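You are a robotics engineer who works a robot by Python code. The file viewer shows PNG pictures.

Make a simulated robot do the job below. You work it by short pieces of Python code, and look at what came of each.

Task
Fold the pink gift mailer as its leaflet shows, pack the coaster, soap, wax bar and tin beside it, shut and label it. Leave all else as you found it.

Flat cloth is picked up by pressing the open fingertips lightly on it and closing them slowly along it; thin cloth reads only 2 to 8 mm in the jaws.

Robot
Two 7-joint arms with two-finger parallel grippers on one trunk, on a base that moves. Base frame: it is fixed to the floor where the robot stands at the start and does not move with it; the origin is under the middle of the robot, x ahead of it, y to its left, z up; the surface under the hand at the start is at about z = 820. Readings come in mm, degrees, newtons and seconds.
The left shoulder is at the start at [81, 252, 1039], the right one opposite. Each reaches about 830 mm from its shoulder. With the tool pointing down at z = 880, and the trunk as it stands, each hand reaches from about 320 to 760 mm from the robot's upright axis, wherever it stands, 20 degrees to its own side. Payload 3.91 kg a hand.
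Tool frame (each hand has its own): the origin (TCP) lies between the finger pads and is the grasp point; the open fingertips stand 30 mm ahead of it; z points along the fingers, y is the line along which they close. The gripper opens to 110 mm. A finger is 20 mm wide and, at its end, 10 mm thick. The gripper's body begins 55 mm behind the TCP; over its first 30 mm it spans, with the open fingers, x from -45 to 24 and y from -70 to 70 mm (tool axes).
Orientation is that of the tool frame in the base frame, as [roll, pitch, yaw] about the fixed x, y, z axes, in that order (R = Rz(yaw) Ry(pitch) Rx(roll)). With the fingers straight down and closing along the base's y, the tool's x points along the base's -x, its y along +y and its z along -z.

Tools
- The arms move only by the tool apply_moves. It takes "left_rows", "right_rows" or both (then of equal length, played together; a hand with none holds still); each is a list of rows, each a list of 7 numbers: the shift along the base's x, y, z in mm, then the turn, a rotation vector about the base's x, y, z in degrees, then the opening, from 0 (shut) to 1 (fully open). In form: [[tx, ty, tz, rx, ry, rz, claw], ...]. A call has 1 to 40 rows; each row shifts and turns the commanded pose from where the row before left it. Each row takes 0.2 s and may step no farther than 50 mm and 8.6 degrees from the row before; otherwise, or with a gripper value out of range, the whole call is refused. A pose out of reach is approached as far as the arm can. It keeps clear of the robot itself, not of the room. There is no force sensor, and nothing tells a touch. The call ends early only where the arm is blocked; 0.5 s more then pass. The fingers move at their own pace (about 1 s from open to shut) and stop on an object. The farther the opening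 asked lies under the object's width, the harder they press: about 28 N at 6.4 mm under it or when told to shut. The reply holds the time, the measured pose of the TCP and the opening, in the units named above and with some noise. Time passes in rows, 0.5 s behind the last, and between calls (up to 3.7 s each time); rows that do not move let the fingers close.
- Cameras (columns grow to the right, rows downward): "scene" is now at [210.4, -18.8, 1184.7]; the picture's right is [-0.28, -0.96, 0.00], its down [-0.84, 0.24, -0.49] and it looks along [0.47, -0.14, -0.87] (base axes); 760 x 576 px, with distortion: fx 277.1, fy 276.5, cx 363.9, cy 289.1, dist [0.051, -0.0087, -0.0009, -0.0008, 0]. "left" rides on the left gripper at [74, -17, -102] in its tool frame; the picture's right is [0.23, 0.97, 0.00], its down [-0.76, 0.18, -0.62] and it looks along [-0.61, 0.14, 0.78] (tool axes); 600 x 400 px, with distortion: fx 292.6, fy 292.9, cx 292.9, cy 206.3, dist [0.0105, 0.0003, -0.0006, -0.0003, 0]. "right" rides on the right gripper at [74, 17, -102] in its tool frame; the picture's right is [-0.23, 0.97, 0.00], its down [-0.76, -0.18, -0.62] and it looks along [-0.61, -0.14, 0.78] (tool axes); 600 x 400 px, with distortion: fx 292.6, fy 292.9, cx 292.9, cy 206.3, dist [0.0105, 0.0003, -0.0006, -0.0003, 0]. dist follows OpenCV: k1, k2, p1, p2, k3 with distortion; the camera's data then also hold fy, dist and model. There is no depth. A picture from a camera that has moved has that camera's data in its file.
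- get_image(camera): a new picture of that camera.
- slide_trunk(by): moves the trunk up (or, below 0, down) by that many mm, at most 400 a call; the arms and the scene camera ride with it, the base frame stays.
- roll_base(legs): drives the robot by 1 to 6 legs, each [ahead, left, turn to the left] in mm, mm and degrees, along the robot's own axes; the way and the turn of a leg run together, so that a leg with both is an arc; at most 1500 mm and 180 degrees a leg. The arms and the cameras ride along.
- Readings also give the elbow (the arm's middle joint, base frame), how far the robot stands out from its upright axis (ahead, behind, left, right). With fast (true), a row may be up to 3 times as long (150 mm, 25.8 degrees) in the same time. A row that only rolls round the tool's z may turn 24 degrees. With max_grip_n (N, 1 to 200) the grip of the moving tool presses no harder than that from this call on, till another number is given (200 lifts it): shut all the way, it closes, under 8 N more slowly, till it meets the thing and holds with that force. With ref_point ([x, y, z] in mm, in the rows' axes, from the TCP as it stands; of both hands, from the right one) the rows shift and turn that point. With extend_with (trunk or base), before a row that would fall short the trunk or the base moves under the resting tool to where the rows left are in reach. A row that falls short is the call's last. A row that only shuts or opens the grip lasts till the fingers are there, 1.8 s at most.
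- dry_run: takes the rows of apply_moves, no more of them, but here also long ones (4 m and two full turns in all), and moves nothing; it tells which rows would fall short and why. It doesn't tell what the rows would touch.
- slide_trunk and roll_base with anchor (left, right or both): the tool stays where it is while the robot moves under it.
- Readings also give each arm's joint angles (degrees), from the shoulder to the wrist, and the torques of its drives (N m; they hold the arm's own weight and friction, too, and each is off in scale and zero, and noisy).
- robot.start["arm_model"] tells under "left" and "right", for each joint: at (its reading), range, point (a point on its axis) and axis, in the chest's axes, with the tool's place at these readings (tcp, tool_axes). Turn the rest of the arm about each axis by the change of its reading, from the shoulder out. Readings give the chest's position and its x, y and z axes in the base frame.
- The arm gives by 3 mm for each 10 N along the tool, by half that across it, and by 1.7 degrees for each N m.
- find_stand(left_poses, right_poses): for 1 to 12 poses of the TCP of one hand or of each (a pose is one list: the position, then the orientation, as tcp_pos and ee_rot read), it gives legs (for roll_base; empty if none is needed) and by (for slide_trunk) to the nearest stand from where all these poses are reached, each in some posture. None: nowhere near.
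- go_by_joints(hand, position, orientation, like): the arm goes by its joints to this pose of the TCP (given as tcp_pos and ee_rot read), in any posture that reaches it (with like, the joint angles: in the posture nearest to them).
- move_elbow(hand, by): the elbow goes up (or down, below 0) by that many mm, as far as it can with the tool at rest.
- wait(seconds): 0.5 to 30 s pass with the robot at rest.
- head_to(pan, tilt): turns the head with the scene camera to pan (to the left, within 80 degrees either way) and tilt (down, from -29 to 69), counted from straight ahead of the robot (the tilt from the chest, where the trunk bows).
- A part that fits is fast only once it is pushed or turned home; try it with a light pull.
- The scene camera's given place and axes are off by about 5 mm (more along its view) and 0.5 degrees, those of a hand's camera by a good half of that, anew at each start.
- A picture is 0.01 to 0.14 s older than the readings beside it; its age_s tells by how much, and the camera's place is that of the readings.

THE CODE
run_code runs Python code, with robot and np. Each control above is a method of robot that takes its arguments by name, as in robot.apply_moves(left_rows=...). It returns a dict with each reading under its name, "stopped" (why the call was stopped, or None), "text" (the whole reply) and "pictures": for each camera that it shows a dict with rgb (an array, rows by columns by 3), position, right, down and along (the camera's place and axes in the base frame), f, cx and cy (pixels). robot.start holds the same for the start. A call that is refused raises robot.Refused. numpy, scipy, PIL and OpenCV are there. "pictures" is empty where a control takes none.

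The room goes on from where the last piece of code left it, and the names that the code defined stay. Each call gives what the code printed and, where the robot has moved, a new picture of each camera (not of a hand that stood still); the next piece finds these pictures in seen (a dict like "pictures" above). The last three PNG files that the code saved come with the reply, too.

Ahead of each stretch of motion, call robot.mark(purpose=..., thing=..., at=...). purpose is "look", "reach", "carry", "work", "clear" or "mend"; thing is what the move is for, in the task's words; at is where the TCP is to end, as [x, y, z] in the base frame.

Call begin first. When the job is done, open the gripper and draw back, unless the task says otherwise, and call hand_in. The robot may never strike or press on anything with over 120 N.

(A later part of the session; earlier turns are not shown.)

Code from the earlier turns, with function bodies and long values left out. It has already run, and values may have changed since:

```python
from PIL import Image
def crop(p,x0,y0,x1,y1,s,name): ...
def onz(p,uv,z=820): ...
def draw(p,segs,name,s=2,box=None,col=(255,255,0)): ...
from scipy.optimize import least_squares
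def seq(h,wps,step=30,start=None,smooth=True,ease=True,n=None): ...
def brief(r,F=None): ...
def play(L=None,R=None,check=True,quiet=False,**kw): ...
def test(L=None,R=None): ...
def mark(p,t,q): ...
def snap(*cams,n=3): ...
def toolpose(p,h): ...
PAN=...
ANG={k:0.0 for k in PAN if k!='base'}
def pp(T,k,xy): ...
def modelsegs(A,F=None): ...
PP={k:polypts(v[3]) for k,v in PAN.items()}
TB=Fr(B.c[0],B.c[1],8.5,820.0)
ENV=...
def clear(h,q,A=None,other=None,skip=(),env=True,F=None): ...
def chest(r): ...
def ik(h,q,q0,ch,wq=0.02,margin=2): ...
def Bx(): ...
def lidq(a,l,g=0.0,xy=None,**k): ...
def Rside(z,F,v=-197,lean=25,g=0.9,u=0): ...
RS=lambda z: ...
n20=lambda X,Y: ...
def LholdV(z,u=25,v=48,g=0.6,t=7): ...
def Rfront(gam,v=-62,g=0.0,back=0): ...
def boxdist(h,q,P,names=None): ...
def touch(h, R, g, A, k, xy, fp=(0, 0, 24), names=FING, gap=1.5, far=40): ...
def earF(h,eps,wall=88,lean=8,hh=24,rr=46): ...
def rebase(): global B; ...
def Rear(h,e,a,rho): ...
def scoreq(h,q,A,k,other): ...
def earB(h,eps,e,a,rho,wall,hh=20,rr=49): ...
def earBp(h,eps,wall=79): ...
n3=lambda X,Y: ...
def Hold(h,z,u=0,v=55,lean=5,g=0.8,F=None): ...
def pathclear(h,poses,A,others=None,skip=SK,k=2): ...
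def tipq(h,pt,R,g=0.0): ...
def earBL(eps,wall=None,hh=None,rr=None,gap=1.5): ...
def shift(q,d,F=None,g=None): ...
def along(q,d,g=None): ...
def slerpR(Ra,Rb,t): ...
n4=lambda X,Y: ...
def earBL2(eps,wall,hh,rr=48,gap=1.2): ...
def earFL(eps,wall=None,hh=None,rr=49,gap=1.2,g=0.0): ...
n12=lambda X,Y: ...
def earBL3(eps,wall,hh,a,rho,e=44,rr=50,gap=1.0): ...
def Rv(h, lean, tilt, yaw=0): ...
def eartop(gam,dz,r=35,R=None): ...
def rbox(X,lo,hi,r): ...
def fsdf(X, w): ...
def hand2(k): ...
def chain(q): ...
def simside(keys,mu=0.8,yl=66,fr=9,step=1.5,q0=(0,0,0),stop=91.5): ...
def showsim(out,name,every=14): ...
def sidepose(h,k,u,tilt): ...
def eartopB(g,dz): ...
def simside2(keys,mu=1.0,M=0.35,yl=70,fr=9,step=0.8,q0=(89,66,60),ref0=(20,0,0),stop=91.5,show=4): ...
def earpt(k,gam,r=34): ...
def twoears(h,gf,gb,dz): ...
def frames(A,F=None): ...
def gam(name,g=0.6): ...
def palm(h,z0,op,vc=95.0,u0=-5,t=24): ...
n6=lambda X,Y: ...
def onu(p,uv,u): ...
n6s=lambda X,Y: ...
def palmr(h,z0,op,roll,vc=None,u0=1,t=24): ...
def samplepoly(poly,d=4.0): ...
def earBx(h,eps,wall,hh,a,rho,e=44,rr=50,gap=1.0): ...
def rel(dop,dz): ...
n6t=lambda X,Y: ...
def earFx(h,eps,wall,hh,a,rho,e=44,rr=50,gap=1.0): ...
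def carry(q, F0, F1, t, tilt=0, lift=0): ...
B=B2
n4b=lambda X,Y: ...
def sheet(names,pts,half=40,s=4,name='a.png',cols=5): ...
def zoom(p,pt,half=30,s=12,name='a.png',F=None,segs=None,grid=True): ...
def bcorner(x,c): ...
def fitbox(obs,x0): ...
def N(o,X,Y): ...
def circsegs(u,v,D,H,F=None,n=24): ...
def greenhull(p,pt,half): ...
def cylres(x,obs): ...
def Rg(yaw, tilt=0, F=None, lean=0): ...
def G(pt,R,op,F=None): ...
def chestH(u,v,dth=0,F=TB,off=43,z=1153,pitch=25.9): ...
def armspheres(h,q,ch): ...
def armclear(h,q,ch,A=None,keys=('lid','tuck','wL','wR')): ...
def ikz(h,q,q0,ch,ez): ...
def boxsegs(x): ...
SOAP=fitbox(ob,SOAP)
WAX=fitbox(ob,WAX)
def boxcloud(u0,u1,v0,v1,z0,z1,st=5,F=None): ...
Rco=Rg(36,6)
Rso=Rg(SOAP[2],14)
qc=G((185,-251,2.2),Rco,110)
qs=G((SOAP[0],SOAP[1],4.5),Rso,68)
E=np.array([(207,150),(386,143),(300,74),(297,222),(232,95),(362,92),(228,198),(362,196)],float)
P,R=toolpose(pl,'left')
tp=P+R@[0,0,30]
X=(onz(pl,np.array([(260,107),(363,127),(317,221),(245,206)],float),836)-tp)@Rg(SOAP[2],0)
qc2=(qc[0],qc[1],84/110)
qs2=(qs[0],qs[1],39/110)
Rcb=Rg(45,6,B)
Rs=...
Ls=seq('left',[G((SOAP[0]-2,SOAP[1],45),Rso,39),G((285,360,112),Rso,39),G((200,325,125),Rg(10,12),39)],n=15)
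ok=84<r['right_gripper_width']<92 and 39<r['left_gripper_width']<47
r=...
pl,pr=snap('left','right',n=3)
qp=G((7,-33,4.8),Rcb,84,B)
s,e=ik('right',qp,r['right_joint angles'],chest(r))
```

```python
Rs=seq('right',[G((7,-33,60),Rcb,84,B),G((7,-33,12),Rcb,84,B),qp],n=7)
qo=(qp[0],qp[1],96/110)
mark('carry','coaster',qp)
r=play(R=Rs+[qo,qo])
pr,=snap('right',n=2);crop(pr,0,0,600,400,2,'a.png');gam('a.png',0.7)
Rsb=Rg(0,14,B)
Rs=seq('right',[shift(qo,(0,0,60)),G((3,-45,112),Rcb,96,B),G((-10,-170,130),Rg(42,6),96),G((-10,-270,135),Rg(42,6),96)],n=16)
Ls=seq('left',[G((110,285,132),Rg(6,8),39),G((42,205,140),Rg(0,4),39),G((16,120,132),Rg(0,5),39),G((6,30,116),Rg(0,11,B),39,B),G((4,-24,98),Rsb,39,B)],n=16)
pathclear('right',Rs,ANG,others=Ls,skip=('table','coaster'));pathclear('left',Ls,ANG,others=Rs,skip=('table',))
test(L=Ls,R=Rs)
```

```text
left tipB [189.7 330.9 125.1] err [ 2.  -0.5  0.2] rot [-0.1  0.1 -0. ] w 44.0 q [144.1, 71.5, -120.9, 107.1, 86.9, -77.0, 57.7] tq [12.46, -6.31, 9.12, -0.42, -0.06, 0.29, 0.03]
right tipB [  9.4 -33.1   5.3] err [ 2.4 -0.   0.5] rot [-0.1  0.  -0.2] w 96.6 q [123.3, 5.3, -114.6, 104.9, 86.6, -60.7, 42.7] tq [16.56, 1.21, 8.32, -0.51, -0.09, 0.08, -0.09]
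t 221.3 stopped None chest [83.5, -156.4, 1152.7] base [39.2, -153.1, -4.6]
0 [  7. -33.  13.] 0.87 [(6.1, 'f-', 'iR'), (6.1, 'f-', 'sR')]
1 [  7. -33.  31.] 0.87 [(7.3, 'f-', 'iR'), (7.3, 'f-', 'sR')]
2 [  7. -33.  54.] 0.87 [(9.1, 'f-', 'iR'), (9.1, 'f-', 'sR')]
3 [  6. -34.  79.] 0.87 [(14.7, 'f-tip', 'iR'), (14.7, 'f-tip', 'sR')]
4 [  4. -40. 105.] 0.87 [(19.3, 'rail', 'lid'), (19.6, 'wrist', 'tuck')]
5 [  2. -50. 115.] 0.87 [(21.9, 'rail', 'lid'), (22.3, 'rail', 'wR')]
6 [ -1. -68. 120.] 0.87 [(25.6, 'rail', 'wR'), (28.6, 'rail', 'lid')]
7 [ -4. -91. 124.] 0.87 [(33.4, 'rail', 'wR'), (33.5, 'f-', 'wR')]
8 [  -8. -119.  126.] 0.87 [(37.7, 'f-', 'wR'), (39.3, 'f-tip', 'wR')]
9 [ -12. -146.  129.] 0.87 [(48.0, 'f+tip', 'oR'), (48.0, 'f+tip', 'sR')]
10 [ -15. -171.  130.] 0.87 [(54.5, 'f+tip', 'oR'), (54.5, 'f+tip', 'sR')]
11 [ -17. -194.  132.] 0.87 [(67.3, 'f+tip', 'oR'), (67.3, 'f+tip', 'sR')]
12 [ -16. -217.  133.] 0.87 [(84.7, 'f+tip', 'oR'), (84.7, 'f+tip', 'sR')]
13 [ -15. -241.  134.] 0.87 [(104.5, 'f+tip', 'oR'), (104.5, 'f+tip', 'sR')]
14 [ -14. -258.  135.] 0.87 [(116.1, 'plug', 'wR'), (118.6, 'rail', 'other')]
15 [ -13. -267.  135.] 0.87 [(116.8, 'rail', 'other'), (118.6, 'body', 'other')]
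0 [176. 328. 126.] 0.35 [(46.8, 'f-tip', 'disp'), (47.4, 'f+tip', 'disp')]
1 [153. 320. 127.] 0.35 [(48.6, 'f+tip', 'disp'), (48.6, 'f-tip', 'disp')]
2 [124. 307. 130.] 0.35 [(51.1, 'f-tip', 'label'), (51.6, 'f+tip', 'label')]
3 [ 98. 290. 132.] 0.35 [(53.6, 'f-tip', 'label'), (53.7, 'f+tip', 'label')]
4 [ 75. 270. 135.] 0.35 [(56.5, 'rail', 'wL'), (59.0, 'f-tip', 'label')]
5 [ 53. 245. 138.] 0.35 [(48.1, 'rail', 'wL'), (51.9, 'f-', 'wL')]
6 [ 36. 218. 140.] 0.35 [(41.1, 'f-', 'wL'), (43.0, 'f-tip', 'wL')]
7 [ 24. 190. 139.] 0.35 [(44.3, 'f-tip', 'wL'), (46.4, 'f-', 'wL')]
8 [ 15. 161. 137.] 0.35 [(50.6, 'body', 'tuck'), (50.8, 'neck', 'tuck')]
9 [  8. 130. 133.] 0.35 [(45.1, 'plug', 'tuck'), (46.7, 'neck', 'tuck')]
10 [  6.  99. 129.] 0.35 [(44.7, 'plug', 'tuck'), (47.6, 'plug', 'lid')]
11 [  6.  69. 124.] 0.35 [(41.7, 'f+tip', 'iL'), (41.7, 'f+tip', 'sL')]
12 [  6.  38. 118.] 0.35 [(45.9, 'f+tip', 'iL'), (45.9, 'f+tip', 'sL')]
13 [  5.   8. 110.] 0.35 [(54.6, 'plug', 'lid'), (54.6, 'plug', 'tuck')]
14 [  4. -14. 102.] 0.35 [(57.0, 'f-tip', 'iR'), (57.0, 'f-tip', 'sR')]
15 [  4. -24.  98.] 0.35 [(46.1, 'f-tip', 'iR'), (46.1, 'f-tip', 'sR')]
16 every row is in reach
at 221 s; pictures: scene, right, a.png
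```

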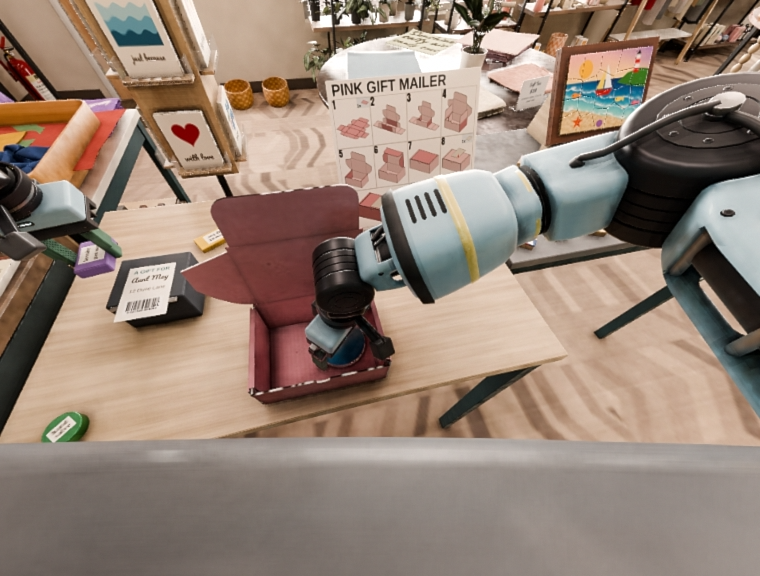

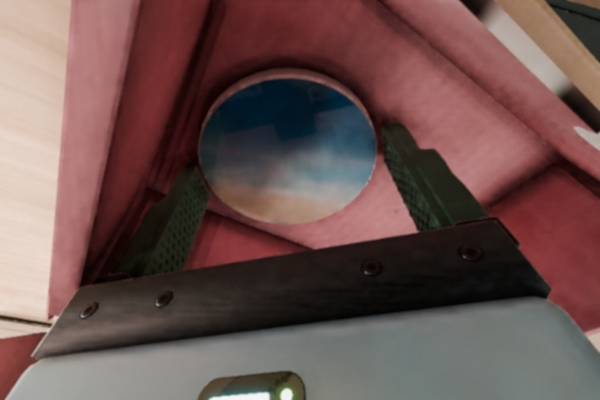

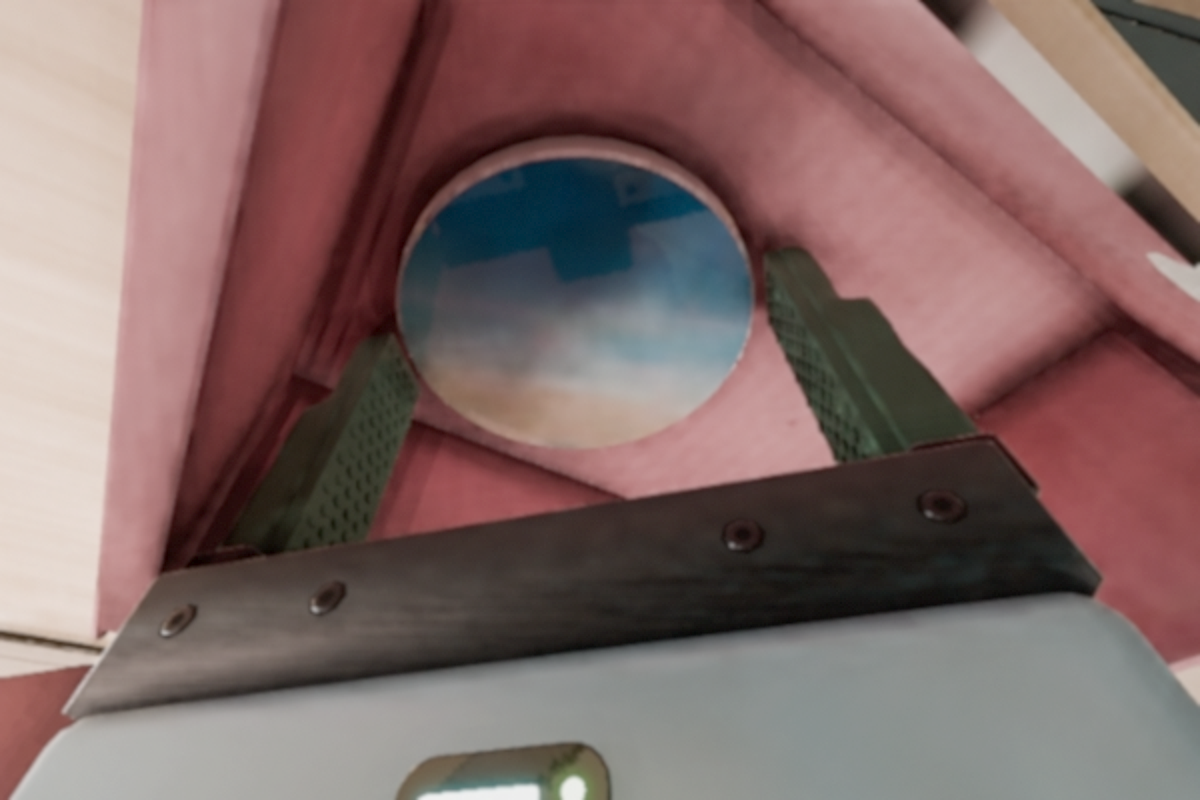

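```python
pr,=snap('right',n=8);RD=pr
crop(pr,110,0,250,230,5,'a.png');im=np.array(Image.open('a.png')).astype(float);im=np.clip(im/110,0,1)**0.7*255
S=[(B.w([-66,-v,2.4]),B.w([66,-v,2.4]),c) for v,c in((94.5,(255,255,0)),(85,(0,255,255)))]+[(B.w([u,-94.5,2.4]),B.w([u,-85,2.4]),(0,255,0)) for u in(-49,-23,23,49)]
draw(pr,S,'b.png',5,(110,0,250,230));im2=np.array(Image.open('b.png')).astype(float);im2=np.clip(im2/110,0,1)**0.7*255
Image.fromarray(np.hstack([im,im2]).astype(np.uint8)).save('a.png')
```

```text
at 221 s; pictures: b.png, a.png
```

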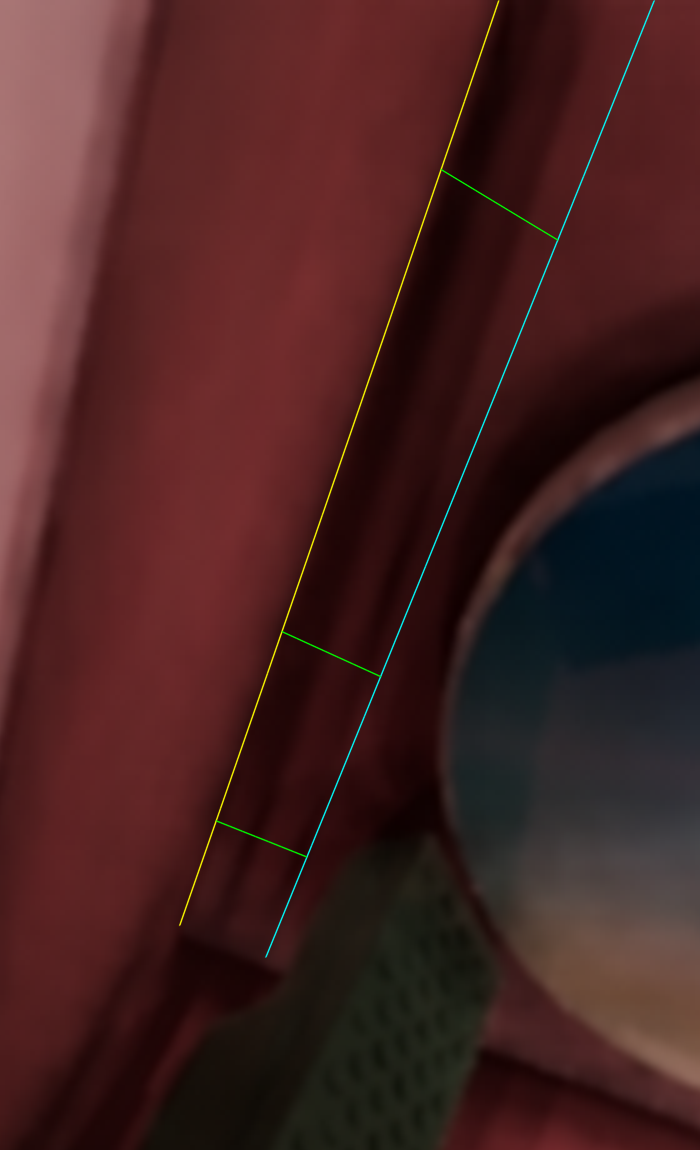

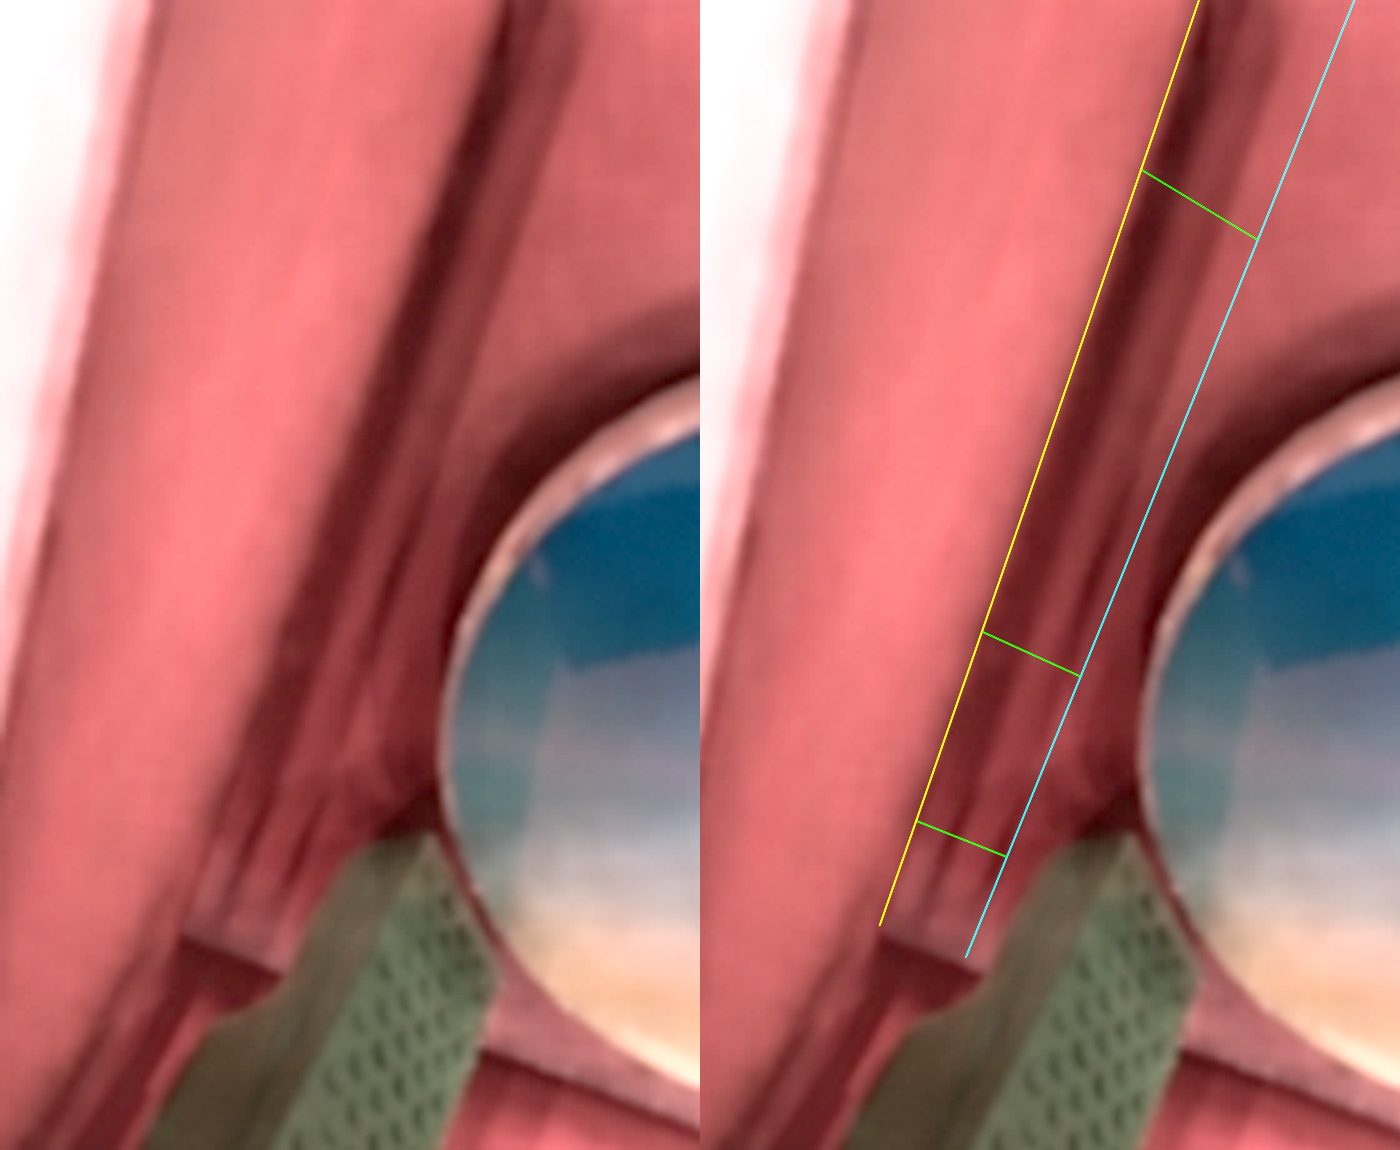

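```python
mark('carry','soap (left hand); right hand draws back',Ls[-1])
r=play(L=Ls,R=Rs)
ps,pl=snap('scene','left',n=3)
draw(pl,modelsegs(ANG)+circsegs(7,-33,89,10.4,B),'a.png',2);gam('a.png',0.7)
qp=G((4,-28,15.4),Rsb,39,B)
s,e=ikz('left',qp,r['left_joint angles'],chest(r),r['left_elbow'][2]-820-50);print(s,e,armclear('left',s,chest(r)),armclear('left',r['left_joint angles'],chest(r)),TB.l(np.array(r['left_elbow'])))
print(clear('left',(qp[0],qp[1],56/110),ANG)[:6])
```

```text
left tipB [  3.9 -24.2  99. ] err [-0.  -0.2  1. ] rot [-0.1  0.1 -0. ] w 44.0 q [136.6, 17.2, -111.5, 124.5, 85.4, -73.0, 118.7] tq [15.8, 1.05, 7.76, -0.26, -0.24, 0.16, -0.03]
right tipB [ -11.3 -267.   137. ] err [ 1.6 -0.3  2. ] rot [ 0.1 -0.1 -0. ] w 96.6 q [139.4, 49.0, -111.7, 123.2, 99.2, -73.0, 15.4] tq [14.07, -1.72, 8.15, -1.75, -0.08, 0.12, -0.07]
t 225.0 stopped None chest [84.2, -155.8, 1154.3] base [39.2, -153.1, -4.6]
[ 128.   13. -119.  121.   73.  -69.  124.] 0.0 27.7 65.9 [ 48.24041488 245.54047925 426.7       ]
[(11.4, 'f+tip', 'base'), (11.4, 'f-tip', 'base'), (11.5, 'rail', 'iR'), (11.5, 'rail', 'sR'), (13.0, 'f+tip', 'table'), (13.0, 'f-tip', 'table')]
at 225 s; pictures: scene, right, left, a.png
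```

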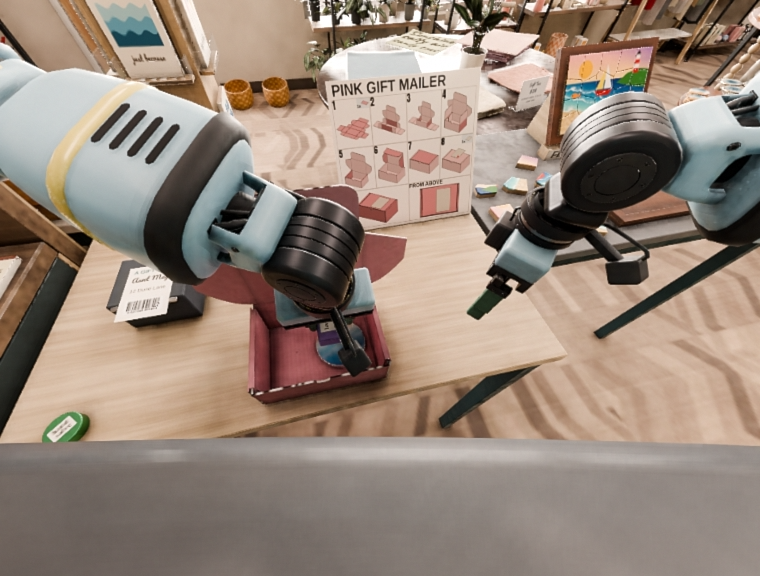

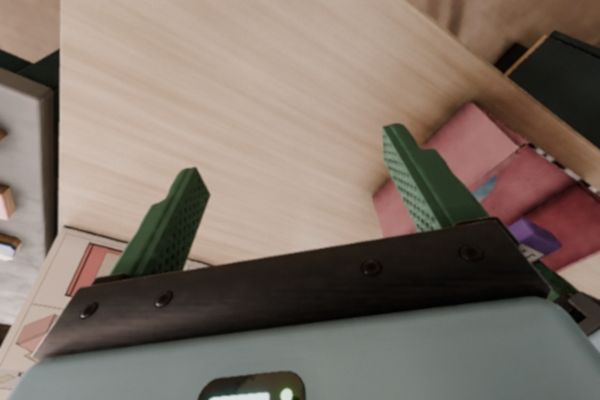

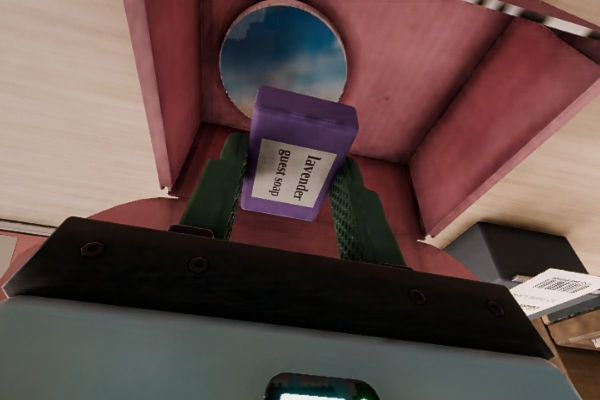

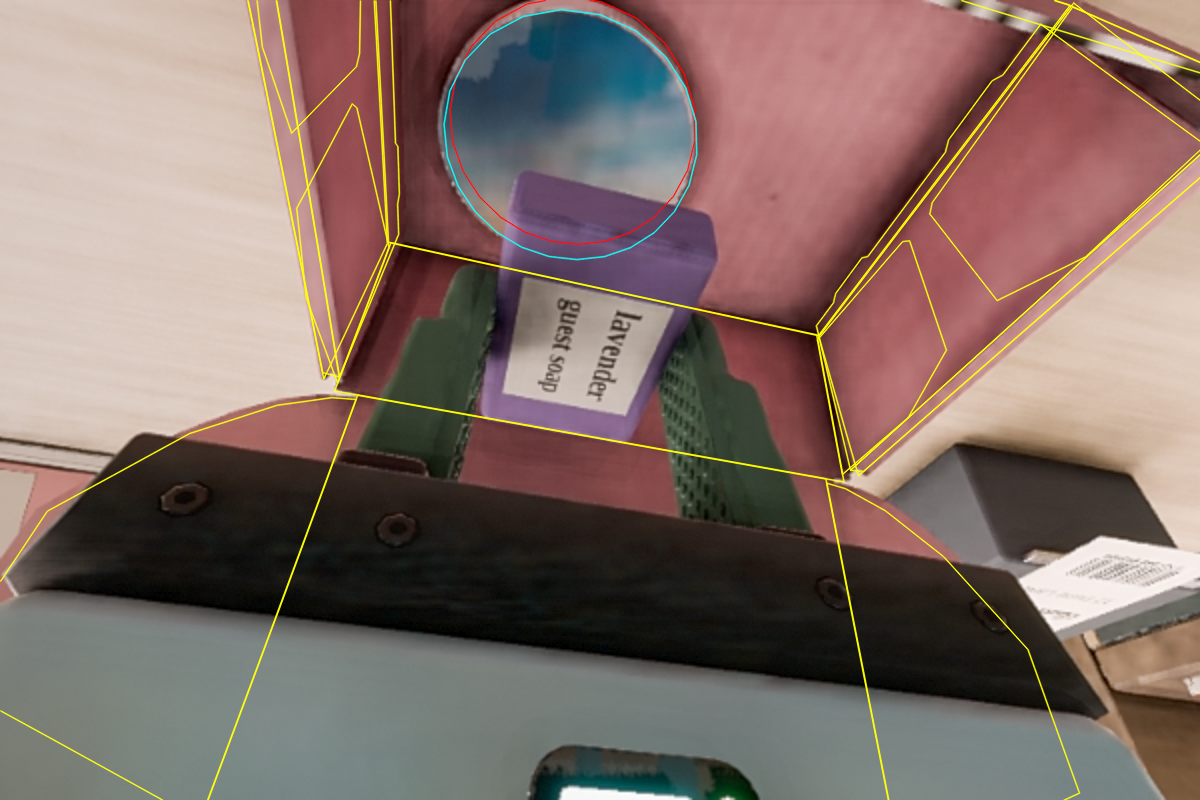

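```python
qp=G((9,-33,15.2),Rsb,39,B);qo=(qp[0],qp[1],58/110)
mark('carry','soap',qp)
r=play(L=seq('left',[G((8,-31,55),Rsb,39,B),G((9,-33,22),Rsb,39,B),qp],n=7)+[qo,qo])
Rwx=Rg(WAX[2],6)
Ls=seq('left',[shift(qo,(0,0,55)),G((7,-15,108),Rg(0,12,B),60,B),G((14,110,132),Rg(0,5),62),G((40,210,142),Rg(-8,2),64),G((135,258,140),Rg(-28,3),68),G((275,232,122),Rg(-52,6),70),G((342,200,55),Rwx,70),G((351,194.5,26),Rwx,70)],n=23)
def armpath(h,poses,r,A=None):
    s=r[h+'_joint angles'];ch=chest(r);out=[]
    for q in poses:
        s,e=ik(h,q,s,ch);out.append((e,float(armclear(h,s,ch,A))))
    print(out);return s
pathclear('left',Ls,ANG,skip=('table','coaster'));print(armpath('left',Ls,r));test(L=Ls)
```

```text
left tipB [  9.6 -32.5  13.7] err [ 0.7  0.5 -1.5] rot [0.1 0.3 0. ] w 58.3 q [127.2, 12.9, -118.8, 119.5, 73.6, -68.7, 122.5] tq [15.97, 0.44, 7.17, 0.39, -0.12, 0.05, 0.09]
right tipB [ -11.2 -266.6  136.9] err [1.7 0.2 1.9] rot [-0.1 -0.1 -0. ] w 96.6 q [139.4, 48.9, -111.8, 123.1, 99.1, -72.9, 15.6] tq [14.19, -1.29, 8.36, -1.81, -0.05, 0.09, -0.12]
t 227.1 stopped None chest [84.2, -155.8, 1154.5] base [39.2, -153.1, -4.6]
0 [  9. -33.  27.] 0.53 [(18.9, 'f-', 'iR'), (19.1, 'f-', 'sR')]
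1 [  9. -33.  53.] 0.53 [(19.1, 'f-', 'iR'), (19.1, 'f-', 'sR')]
2 [  8. -29.  86.] 0.53 [(28.5, 'f-tip', 'iR'), (28.5, 'f-tip', 'sR')]
3 [  7. -11. 110.] 0.55 [(52.2, 'plug', 'lid'), (52.2, 'plug', 'tuck')]
4 [  5.  17. 119.] 0.55 [(51.1, 'plug', 'tuck'), (51.7, 'plug', 'lid')]
5 [  3.  52. 125.] 0.56 [(43.1, 'f+tip', 'iL'), (43.1, 'f+tip', 'sL')]
6 [  3.  90. 129.] 0.56 [(46.2, 'plug', 'tuck'), (49.0, 'plug', 'lid')]
7 [  6. 124. 133.] 0.57 [(43.6, 'plug', 'tuck'), (46.6, 'plug', 'lid')]
8 [ 13. 159. 138.] 0.57 [(50.6, 'neck', 'tuck'), (54.3, 'body', 'tuck')]
9 [ 22. 192. 141.] 0.58 [(50.3, 'f-tip', 'wL'), (51.8, 'f-', 'wL')]
10 [ 32. 219. 142.] 0.58 [(45.9, 'f-tip', 'wL'), (46.4, 'f-', 'wL')]
11 [ 57. 242. 142.] 0.6 [(41.4, 'f-', 'wL'), (44.3, 'f-tip', 'wL')]
12 [ 91. 259. 141.] 0.61 [(48.8, 'f-', 'wL'), (54.2, 'rail', 'wL')]
13 [125. 263. 140.] 0.62 [(60.9, 'f-', 'wL'), (62.0, 'rail', 'wL')]
14 [157. 258. 138.] 0.62 [(60.4, 'f+tip', 'disp'), (60.5, 'f-tip', 'disp')]
15 [193. 253. 135.] 0.63 [(56.8, 'f+tip', 'disp'), (57.0, 'f-tip', 'disp')]
16 [227. 247. 130.] 0.63 [(52.0, 'f-tip', 'disp'), (53.4, 'f+tip', 'disp')]
17 [259. 241. 123.] 0.64 [(45.5, 'f-tip', 'disp'), (65.6, 'f+tip', 'disp')]
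18 [286. 233. 111.] 0.64 [(35.8, 'f-tip', 'disp'), (58.6, 'f-', 'disp')]
19 [310. 221.  88.] 0.64 [(40.6, 'f-tip', 'disp'), (48.1, 'f-', 'disp')]
20 [329. 210.  60.] 0.64 [(54.0, 'f-', 'disp'), (57.9, 'f-tip', 'disp')]
21 [338. 205.  38.] 0.64 [(36.7, 'f+tip', 'table'), (36.7, 'f-tip', 'table')]
22 [341. 203.  26.] 0.64 [(25.0, 'f+tip', 'table'), (25.0, 'f-tip', 'table')]
[(0.0, 28.1), (0.0, 37.6), (0.0, 54.4), (0.0, 68.9), (0.0, 77.7), (0.0, 86.2), (0.0, 84.4), (0.0, 88.1), (0.0, 99.7), (0.0, 116.0), (0.0, 131.6), (0.0, 145.3), (0.0, 157.9), (0.0, 164.6), (0.0, 167.8), (0.0, 175.8), (0.0, 189.2), (0.0, 201.4), (0.0, 196.5), (0.0, 183.3), (0.0, 167.0), (0.0, 155.4), (0.0, 149.1)]
[ 115.7   31.8 -109.4   47.1  106.8  -70.6  -33.1]
23 every row is in reach
at 227 s; pictures: scene, left
```

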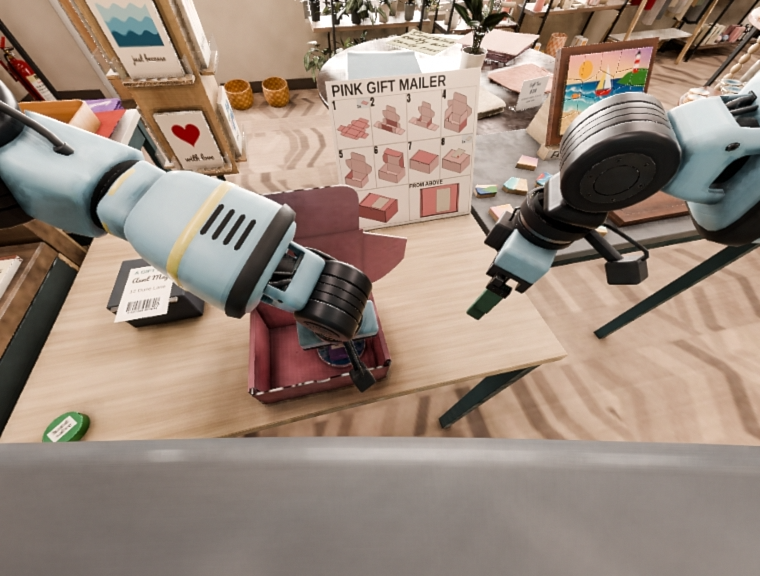

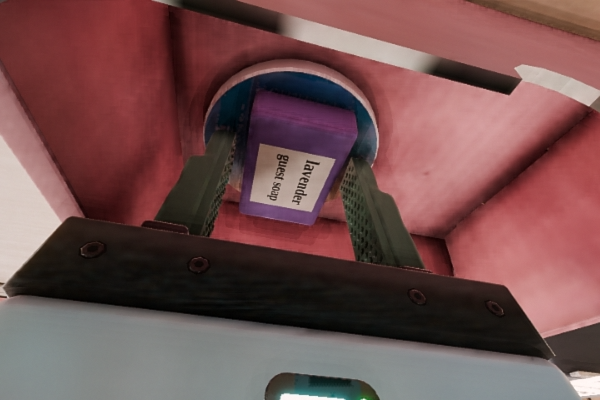

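```python
qw=G((351.5,193.7,2.8),Rwx,70)
Ls=seq('left',[shift(qo,(0,0,55)),G((7,-15,108),Rg(0,12,B),60,B),G((14,110,132),Rg(0,5),62),G((40,210,142),Rg(-8,2),64),G((135,258,140),Rg(-28,3),68),G((275,232,122),Rg(-52,6),70),G((342,200,58),Rwx,70),G((351,194,22),Rwx,70),qw],n=24)
mark('reach','wax bar',qw)
r=play(L=Ls,quiet=True);brief(r,TB)
pl,ps=snap('left','scene',n=3);LE=pl
draw(pl,boxsegs(WAX),'a.png',2)
```

```text
left tipB [350.8 193.9   2.3] err [-0.7  0.1 -0.5] rot [0.1 0.1 0. ] w 70.1 q [113.6, 30.5, -109.9, 44.9, 107.3, -68.7, -34.2] tq [22.27, 0.62, 5.72, -0.92, 0.02, 0.33, 0.07]
right tipB [  -8.1 -269.9  136.9] err [1.8 0.1 1.9] rot [-0.1 -0.1 -0. ] w 96.6 q [139.4, 48.9, -111.7, 123.1, 99.1, -72.9, 15.6] tq [13.68, -1.24, 8.28, -1.86, -0.08, 0.13, -0.1]
t 232.3 stopped None chest [84.3, -155.8, 1154.4] base [39.2, -153.1, -4.6]
at 232 s; pictures: scene, left, a.png
```

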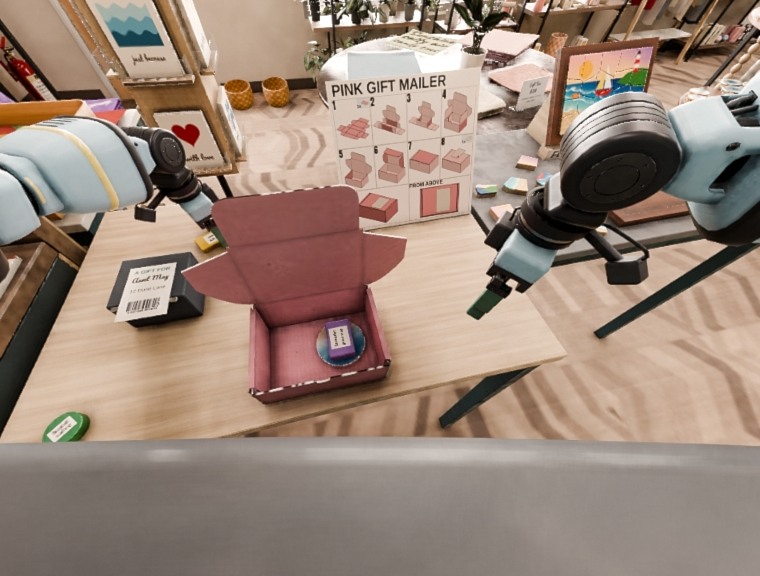

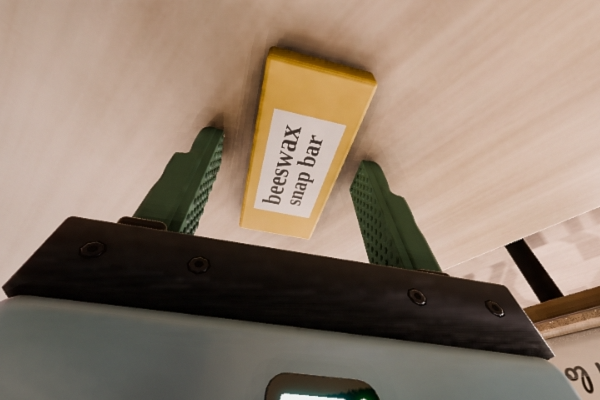

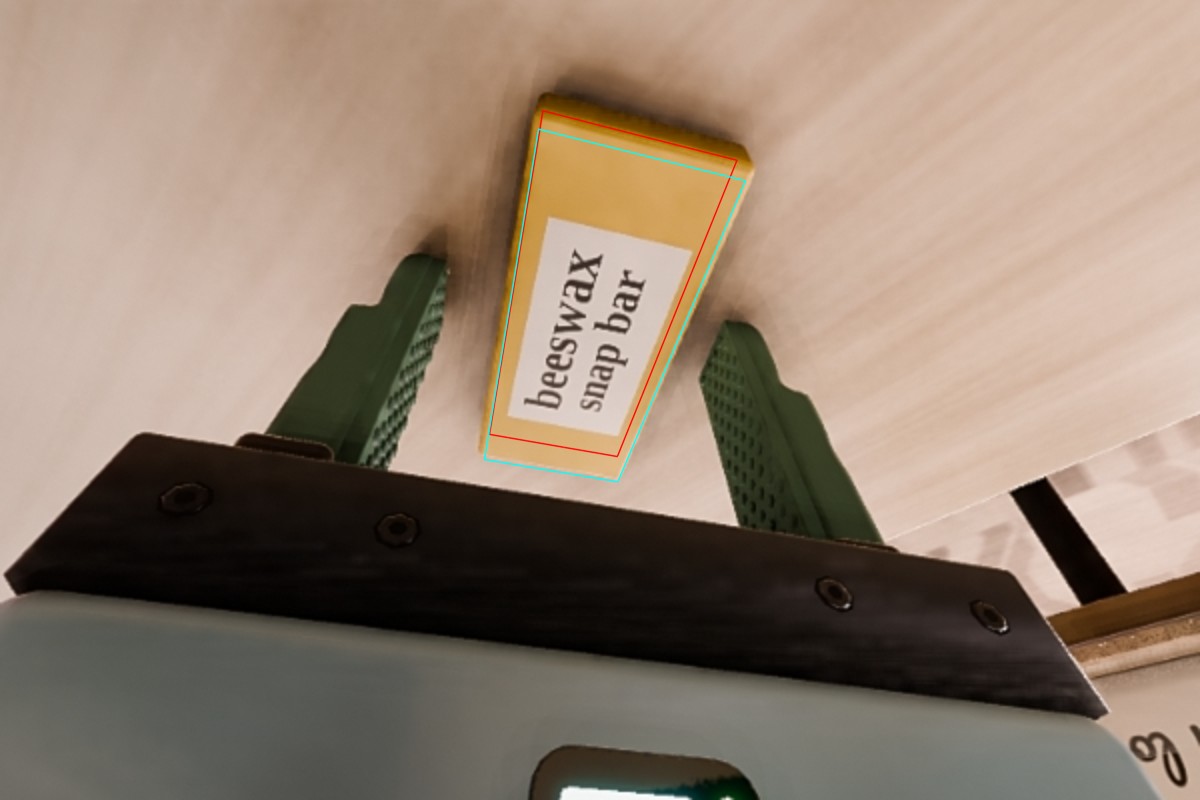

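```python
q2=(qw[0],qw[1],39/110)
r=play(L=[q2]*3,quiet=True);print(r['left_gripper_width'])
Rwb=Rg(0,6,B)
Ls=seq('left',[G((349,195,35),Rwx,39),G((318,214,98),Rg(-54,6),39),G((250,240,122),Rg(-46,5),39),G((135,268,132),Rg(-26,3),39),G((42,236,136),Rg(-8,1),39),G((14,165,130),Rg(-1,1),39),G((8,85,114),Rg(0,4,B),39,B),G((10,48,96),Rwb,39,B)],n=21)
def heldclear(poses,q0,cloud,A=None):
    X=(cloud-q0[0])@q0[1];T=frames(A or ANG,None);C=np.vstack([pp(T,k,PP[k]) for k in PAN]+[ENV['disp'],ENV['label']])
    from scipy.spatial import cKDTree
    t=cKDTree(C);print([round(float(t.query(X@q[1].T+q[0])[0].min())) for q in poses])
wc=np.array([bcorner(WAX,(a,b,c)) for a in np.linspace(-1,1,15) for b in np.linspace(-1,1,7) for c in(0,1)])
heldclear(Ls,qw,wc);print(min(clear('left',q,ANG,skip=('table','coaster'))[0] for q in Ls));armpath('left',Ls,r)
if 40<r['left_gripper_width']<48:
    mark('carry','wax bar',Ls[-1]);r=play(L=Ls)
    pl,=snap('left',n=3);draw(pl,modelsegs(ANG)+circsegs(6,-34,89,10.4,B),'a.png',2);gam('a.png',0.7)
```

```text
44.3
[65, 63, 52, 37, 31, 38, 43, 45, 47, 49, 50, 51, 52, 45, 25, 24, 25, 22, 20, 18, 17]
(13.0, 'f+tip', 'table')
[(0.0, 144.3), (0.0, 154.4), (0.0, 171.1), (0.0, 185.9), (0.0, 193.7), (0.0, 197.8), (0.0, 190.2), (0.0, 180.9), (0.0, 172.6), (0.0, 168.3), (0.0, 165.7), (0.0, 160.9), (0.0, 151.8), (0.0, 139.3), (0.0, 120.8), (0.0, 101.1), (0.0, 85.3), (0.0, 72.3), (0.0, 64.5), (0.0, 62.7), (0.0, 62.0)]
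left tipB [10.1 47.6 97.1] err [ 0.2 -0.4  1.2] rot [-0.   0.3 -0. ] w 44.3 q [138.3, 32.3, -114.2, 129.3, 91.4, -70.9, 106.0] tq [14.58, -0.28, 7.31, -0.14, -0.16, 0.25, 0.12]
right tipB [ -11.  -268.2  137.3] err [ 1.9 -1.5  2.3] rot [-0.  -0.1 -0. ] w 96.6 q [140.7, 48.8, -112.3, 123.3, 99.8, -72.8, 15.5] tq [13.74, -1.42, 7.95, -2.12, -0.17, 0.21, -0.09]
t 238.6 stopped None chest [85.0, -155.9, 1150.5] base [39.2, -153.1, -4.6]
at 239 s; pictures: scene, left, a.png
```

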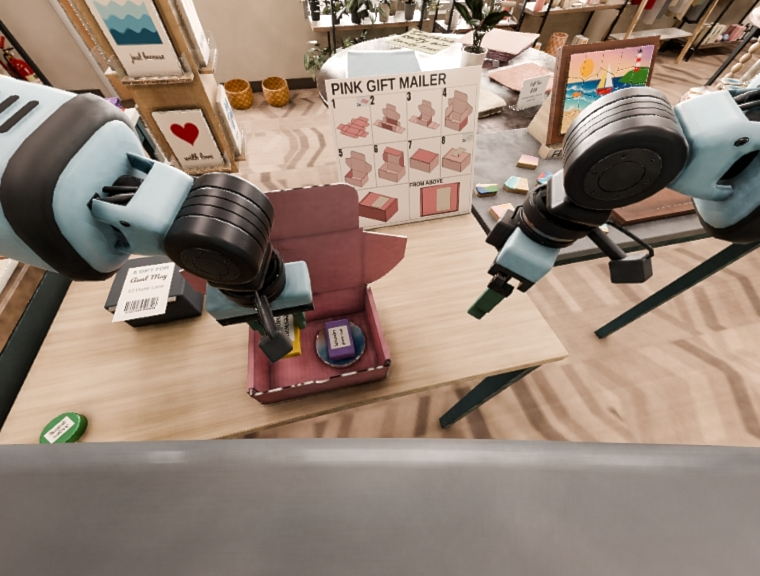

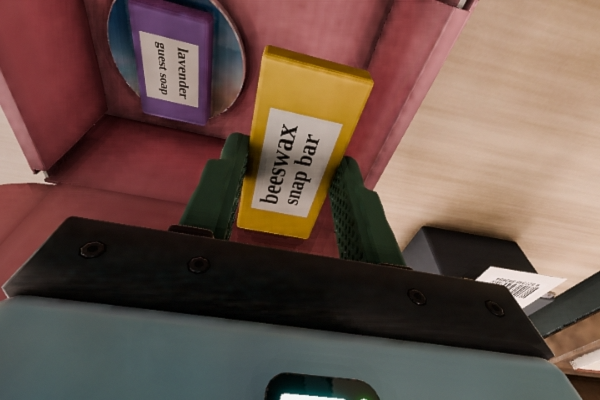

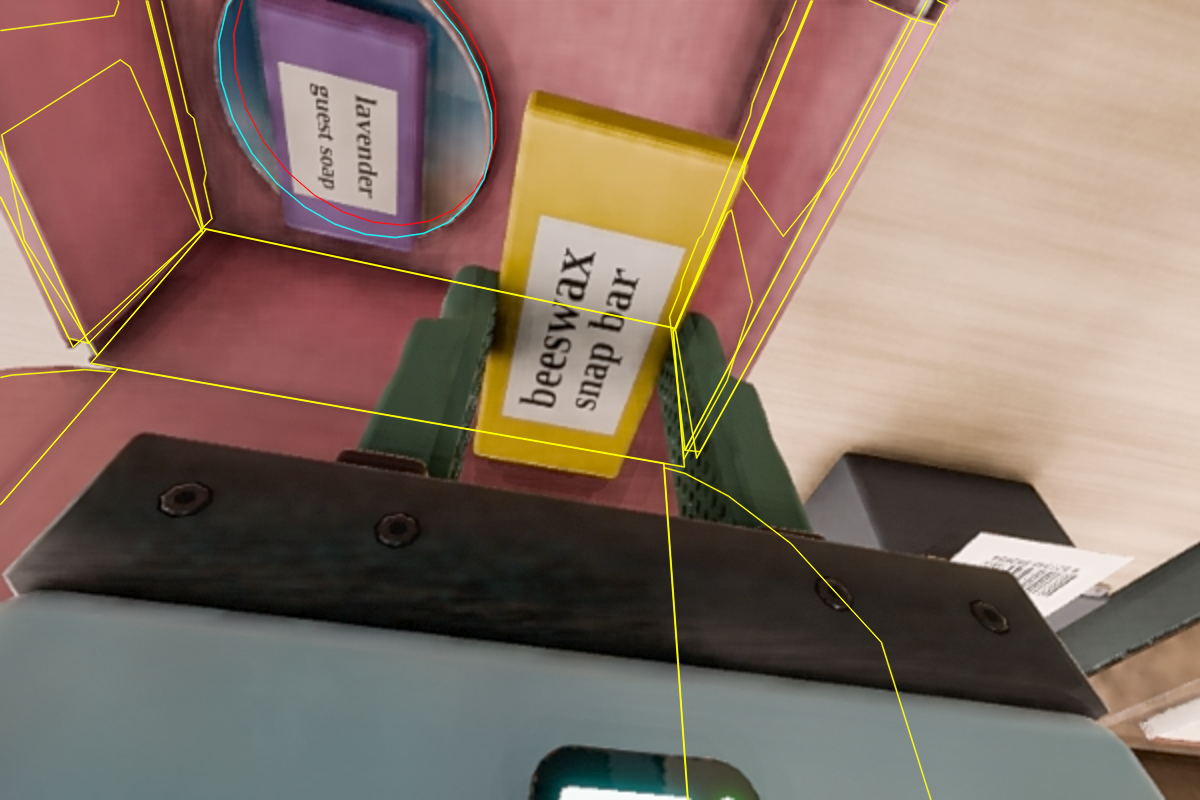

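```python
qp=G((10,47,5.5),Rwb,39,B);qo=(qp[0],qp[1],51/110)
mark('carry','wax bar',qp)
r=play(L=seq('left',[G((10,47.5,55),Rwb,39,B),G((10,47,12),Rwb,39,B),qp],n=7)+[qo,qo])
pl,ps=snap('left','scene',n=6);LF=pl;crop(pl,0,0,600,400,2,'a.png');gam('a.png',0.7)
```

```text
left tipB [10.2 45.7  5.2] err [ 0.3 -1.3 -0.3] rot [-0.   0.1 -0. ] w 51.1 q [127.9, 28.9, -121.5, 126.5, 76.5, -65.3, 111.4] tq [15.32, -0.74, 7.63, 1.38, -0.03, 0.1, 0.07]
right tipB [ -10.8 -268.3  137. ] err [ 2.1 -1.6  2. ] rot [-0.1 -0.1 -0. ] w 96.6 q [140.8, 48.8, -112.3, 123.2, 99.9, -72.8, 15.5] tq [13.68, -1.91, 8.02, -1.86, -0.06, 0.11, -0.1]
t 240.6 stopped None chest [85.7, -155.7, 1149.2] base [39.2, -153.1, -4.6]
at 241 s; pictures: scene, left, a.png
```

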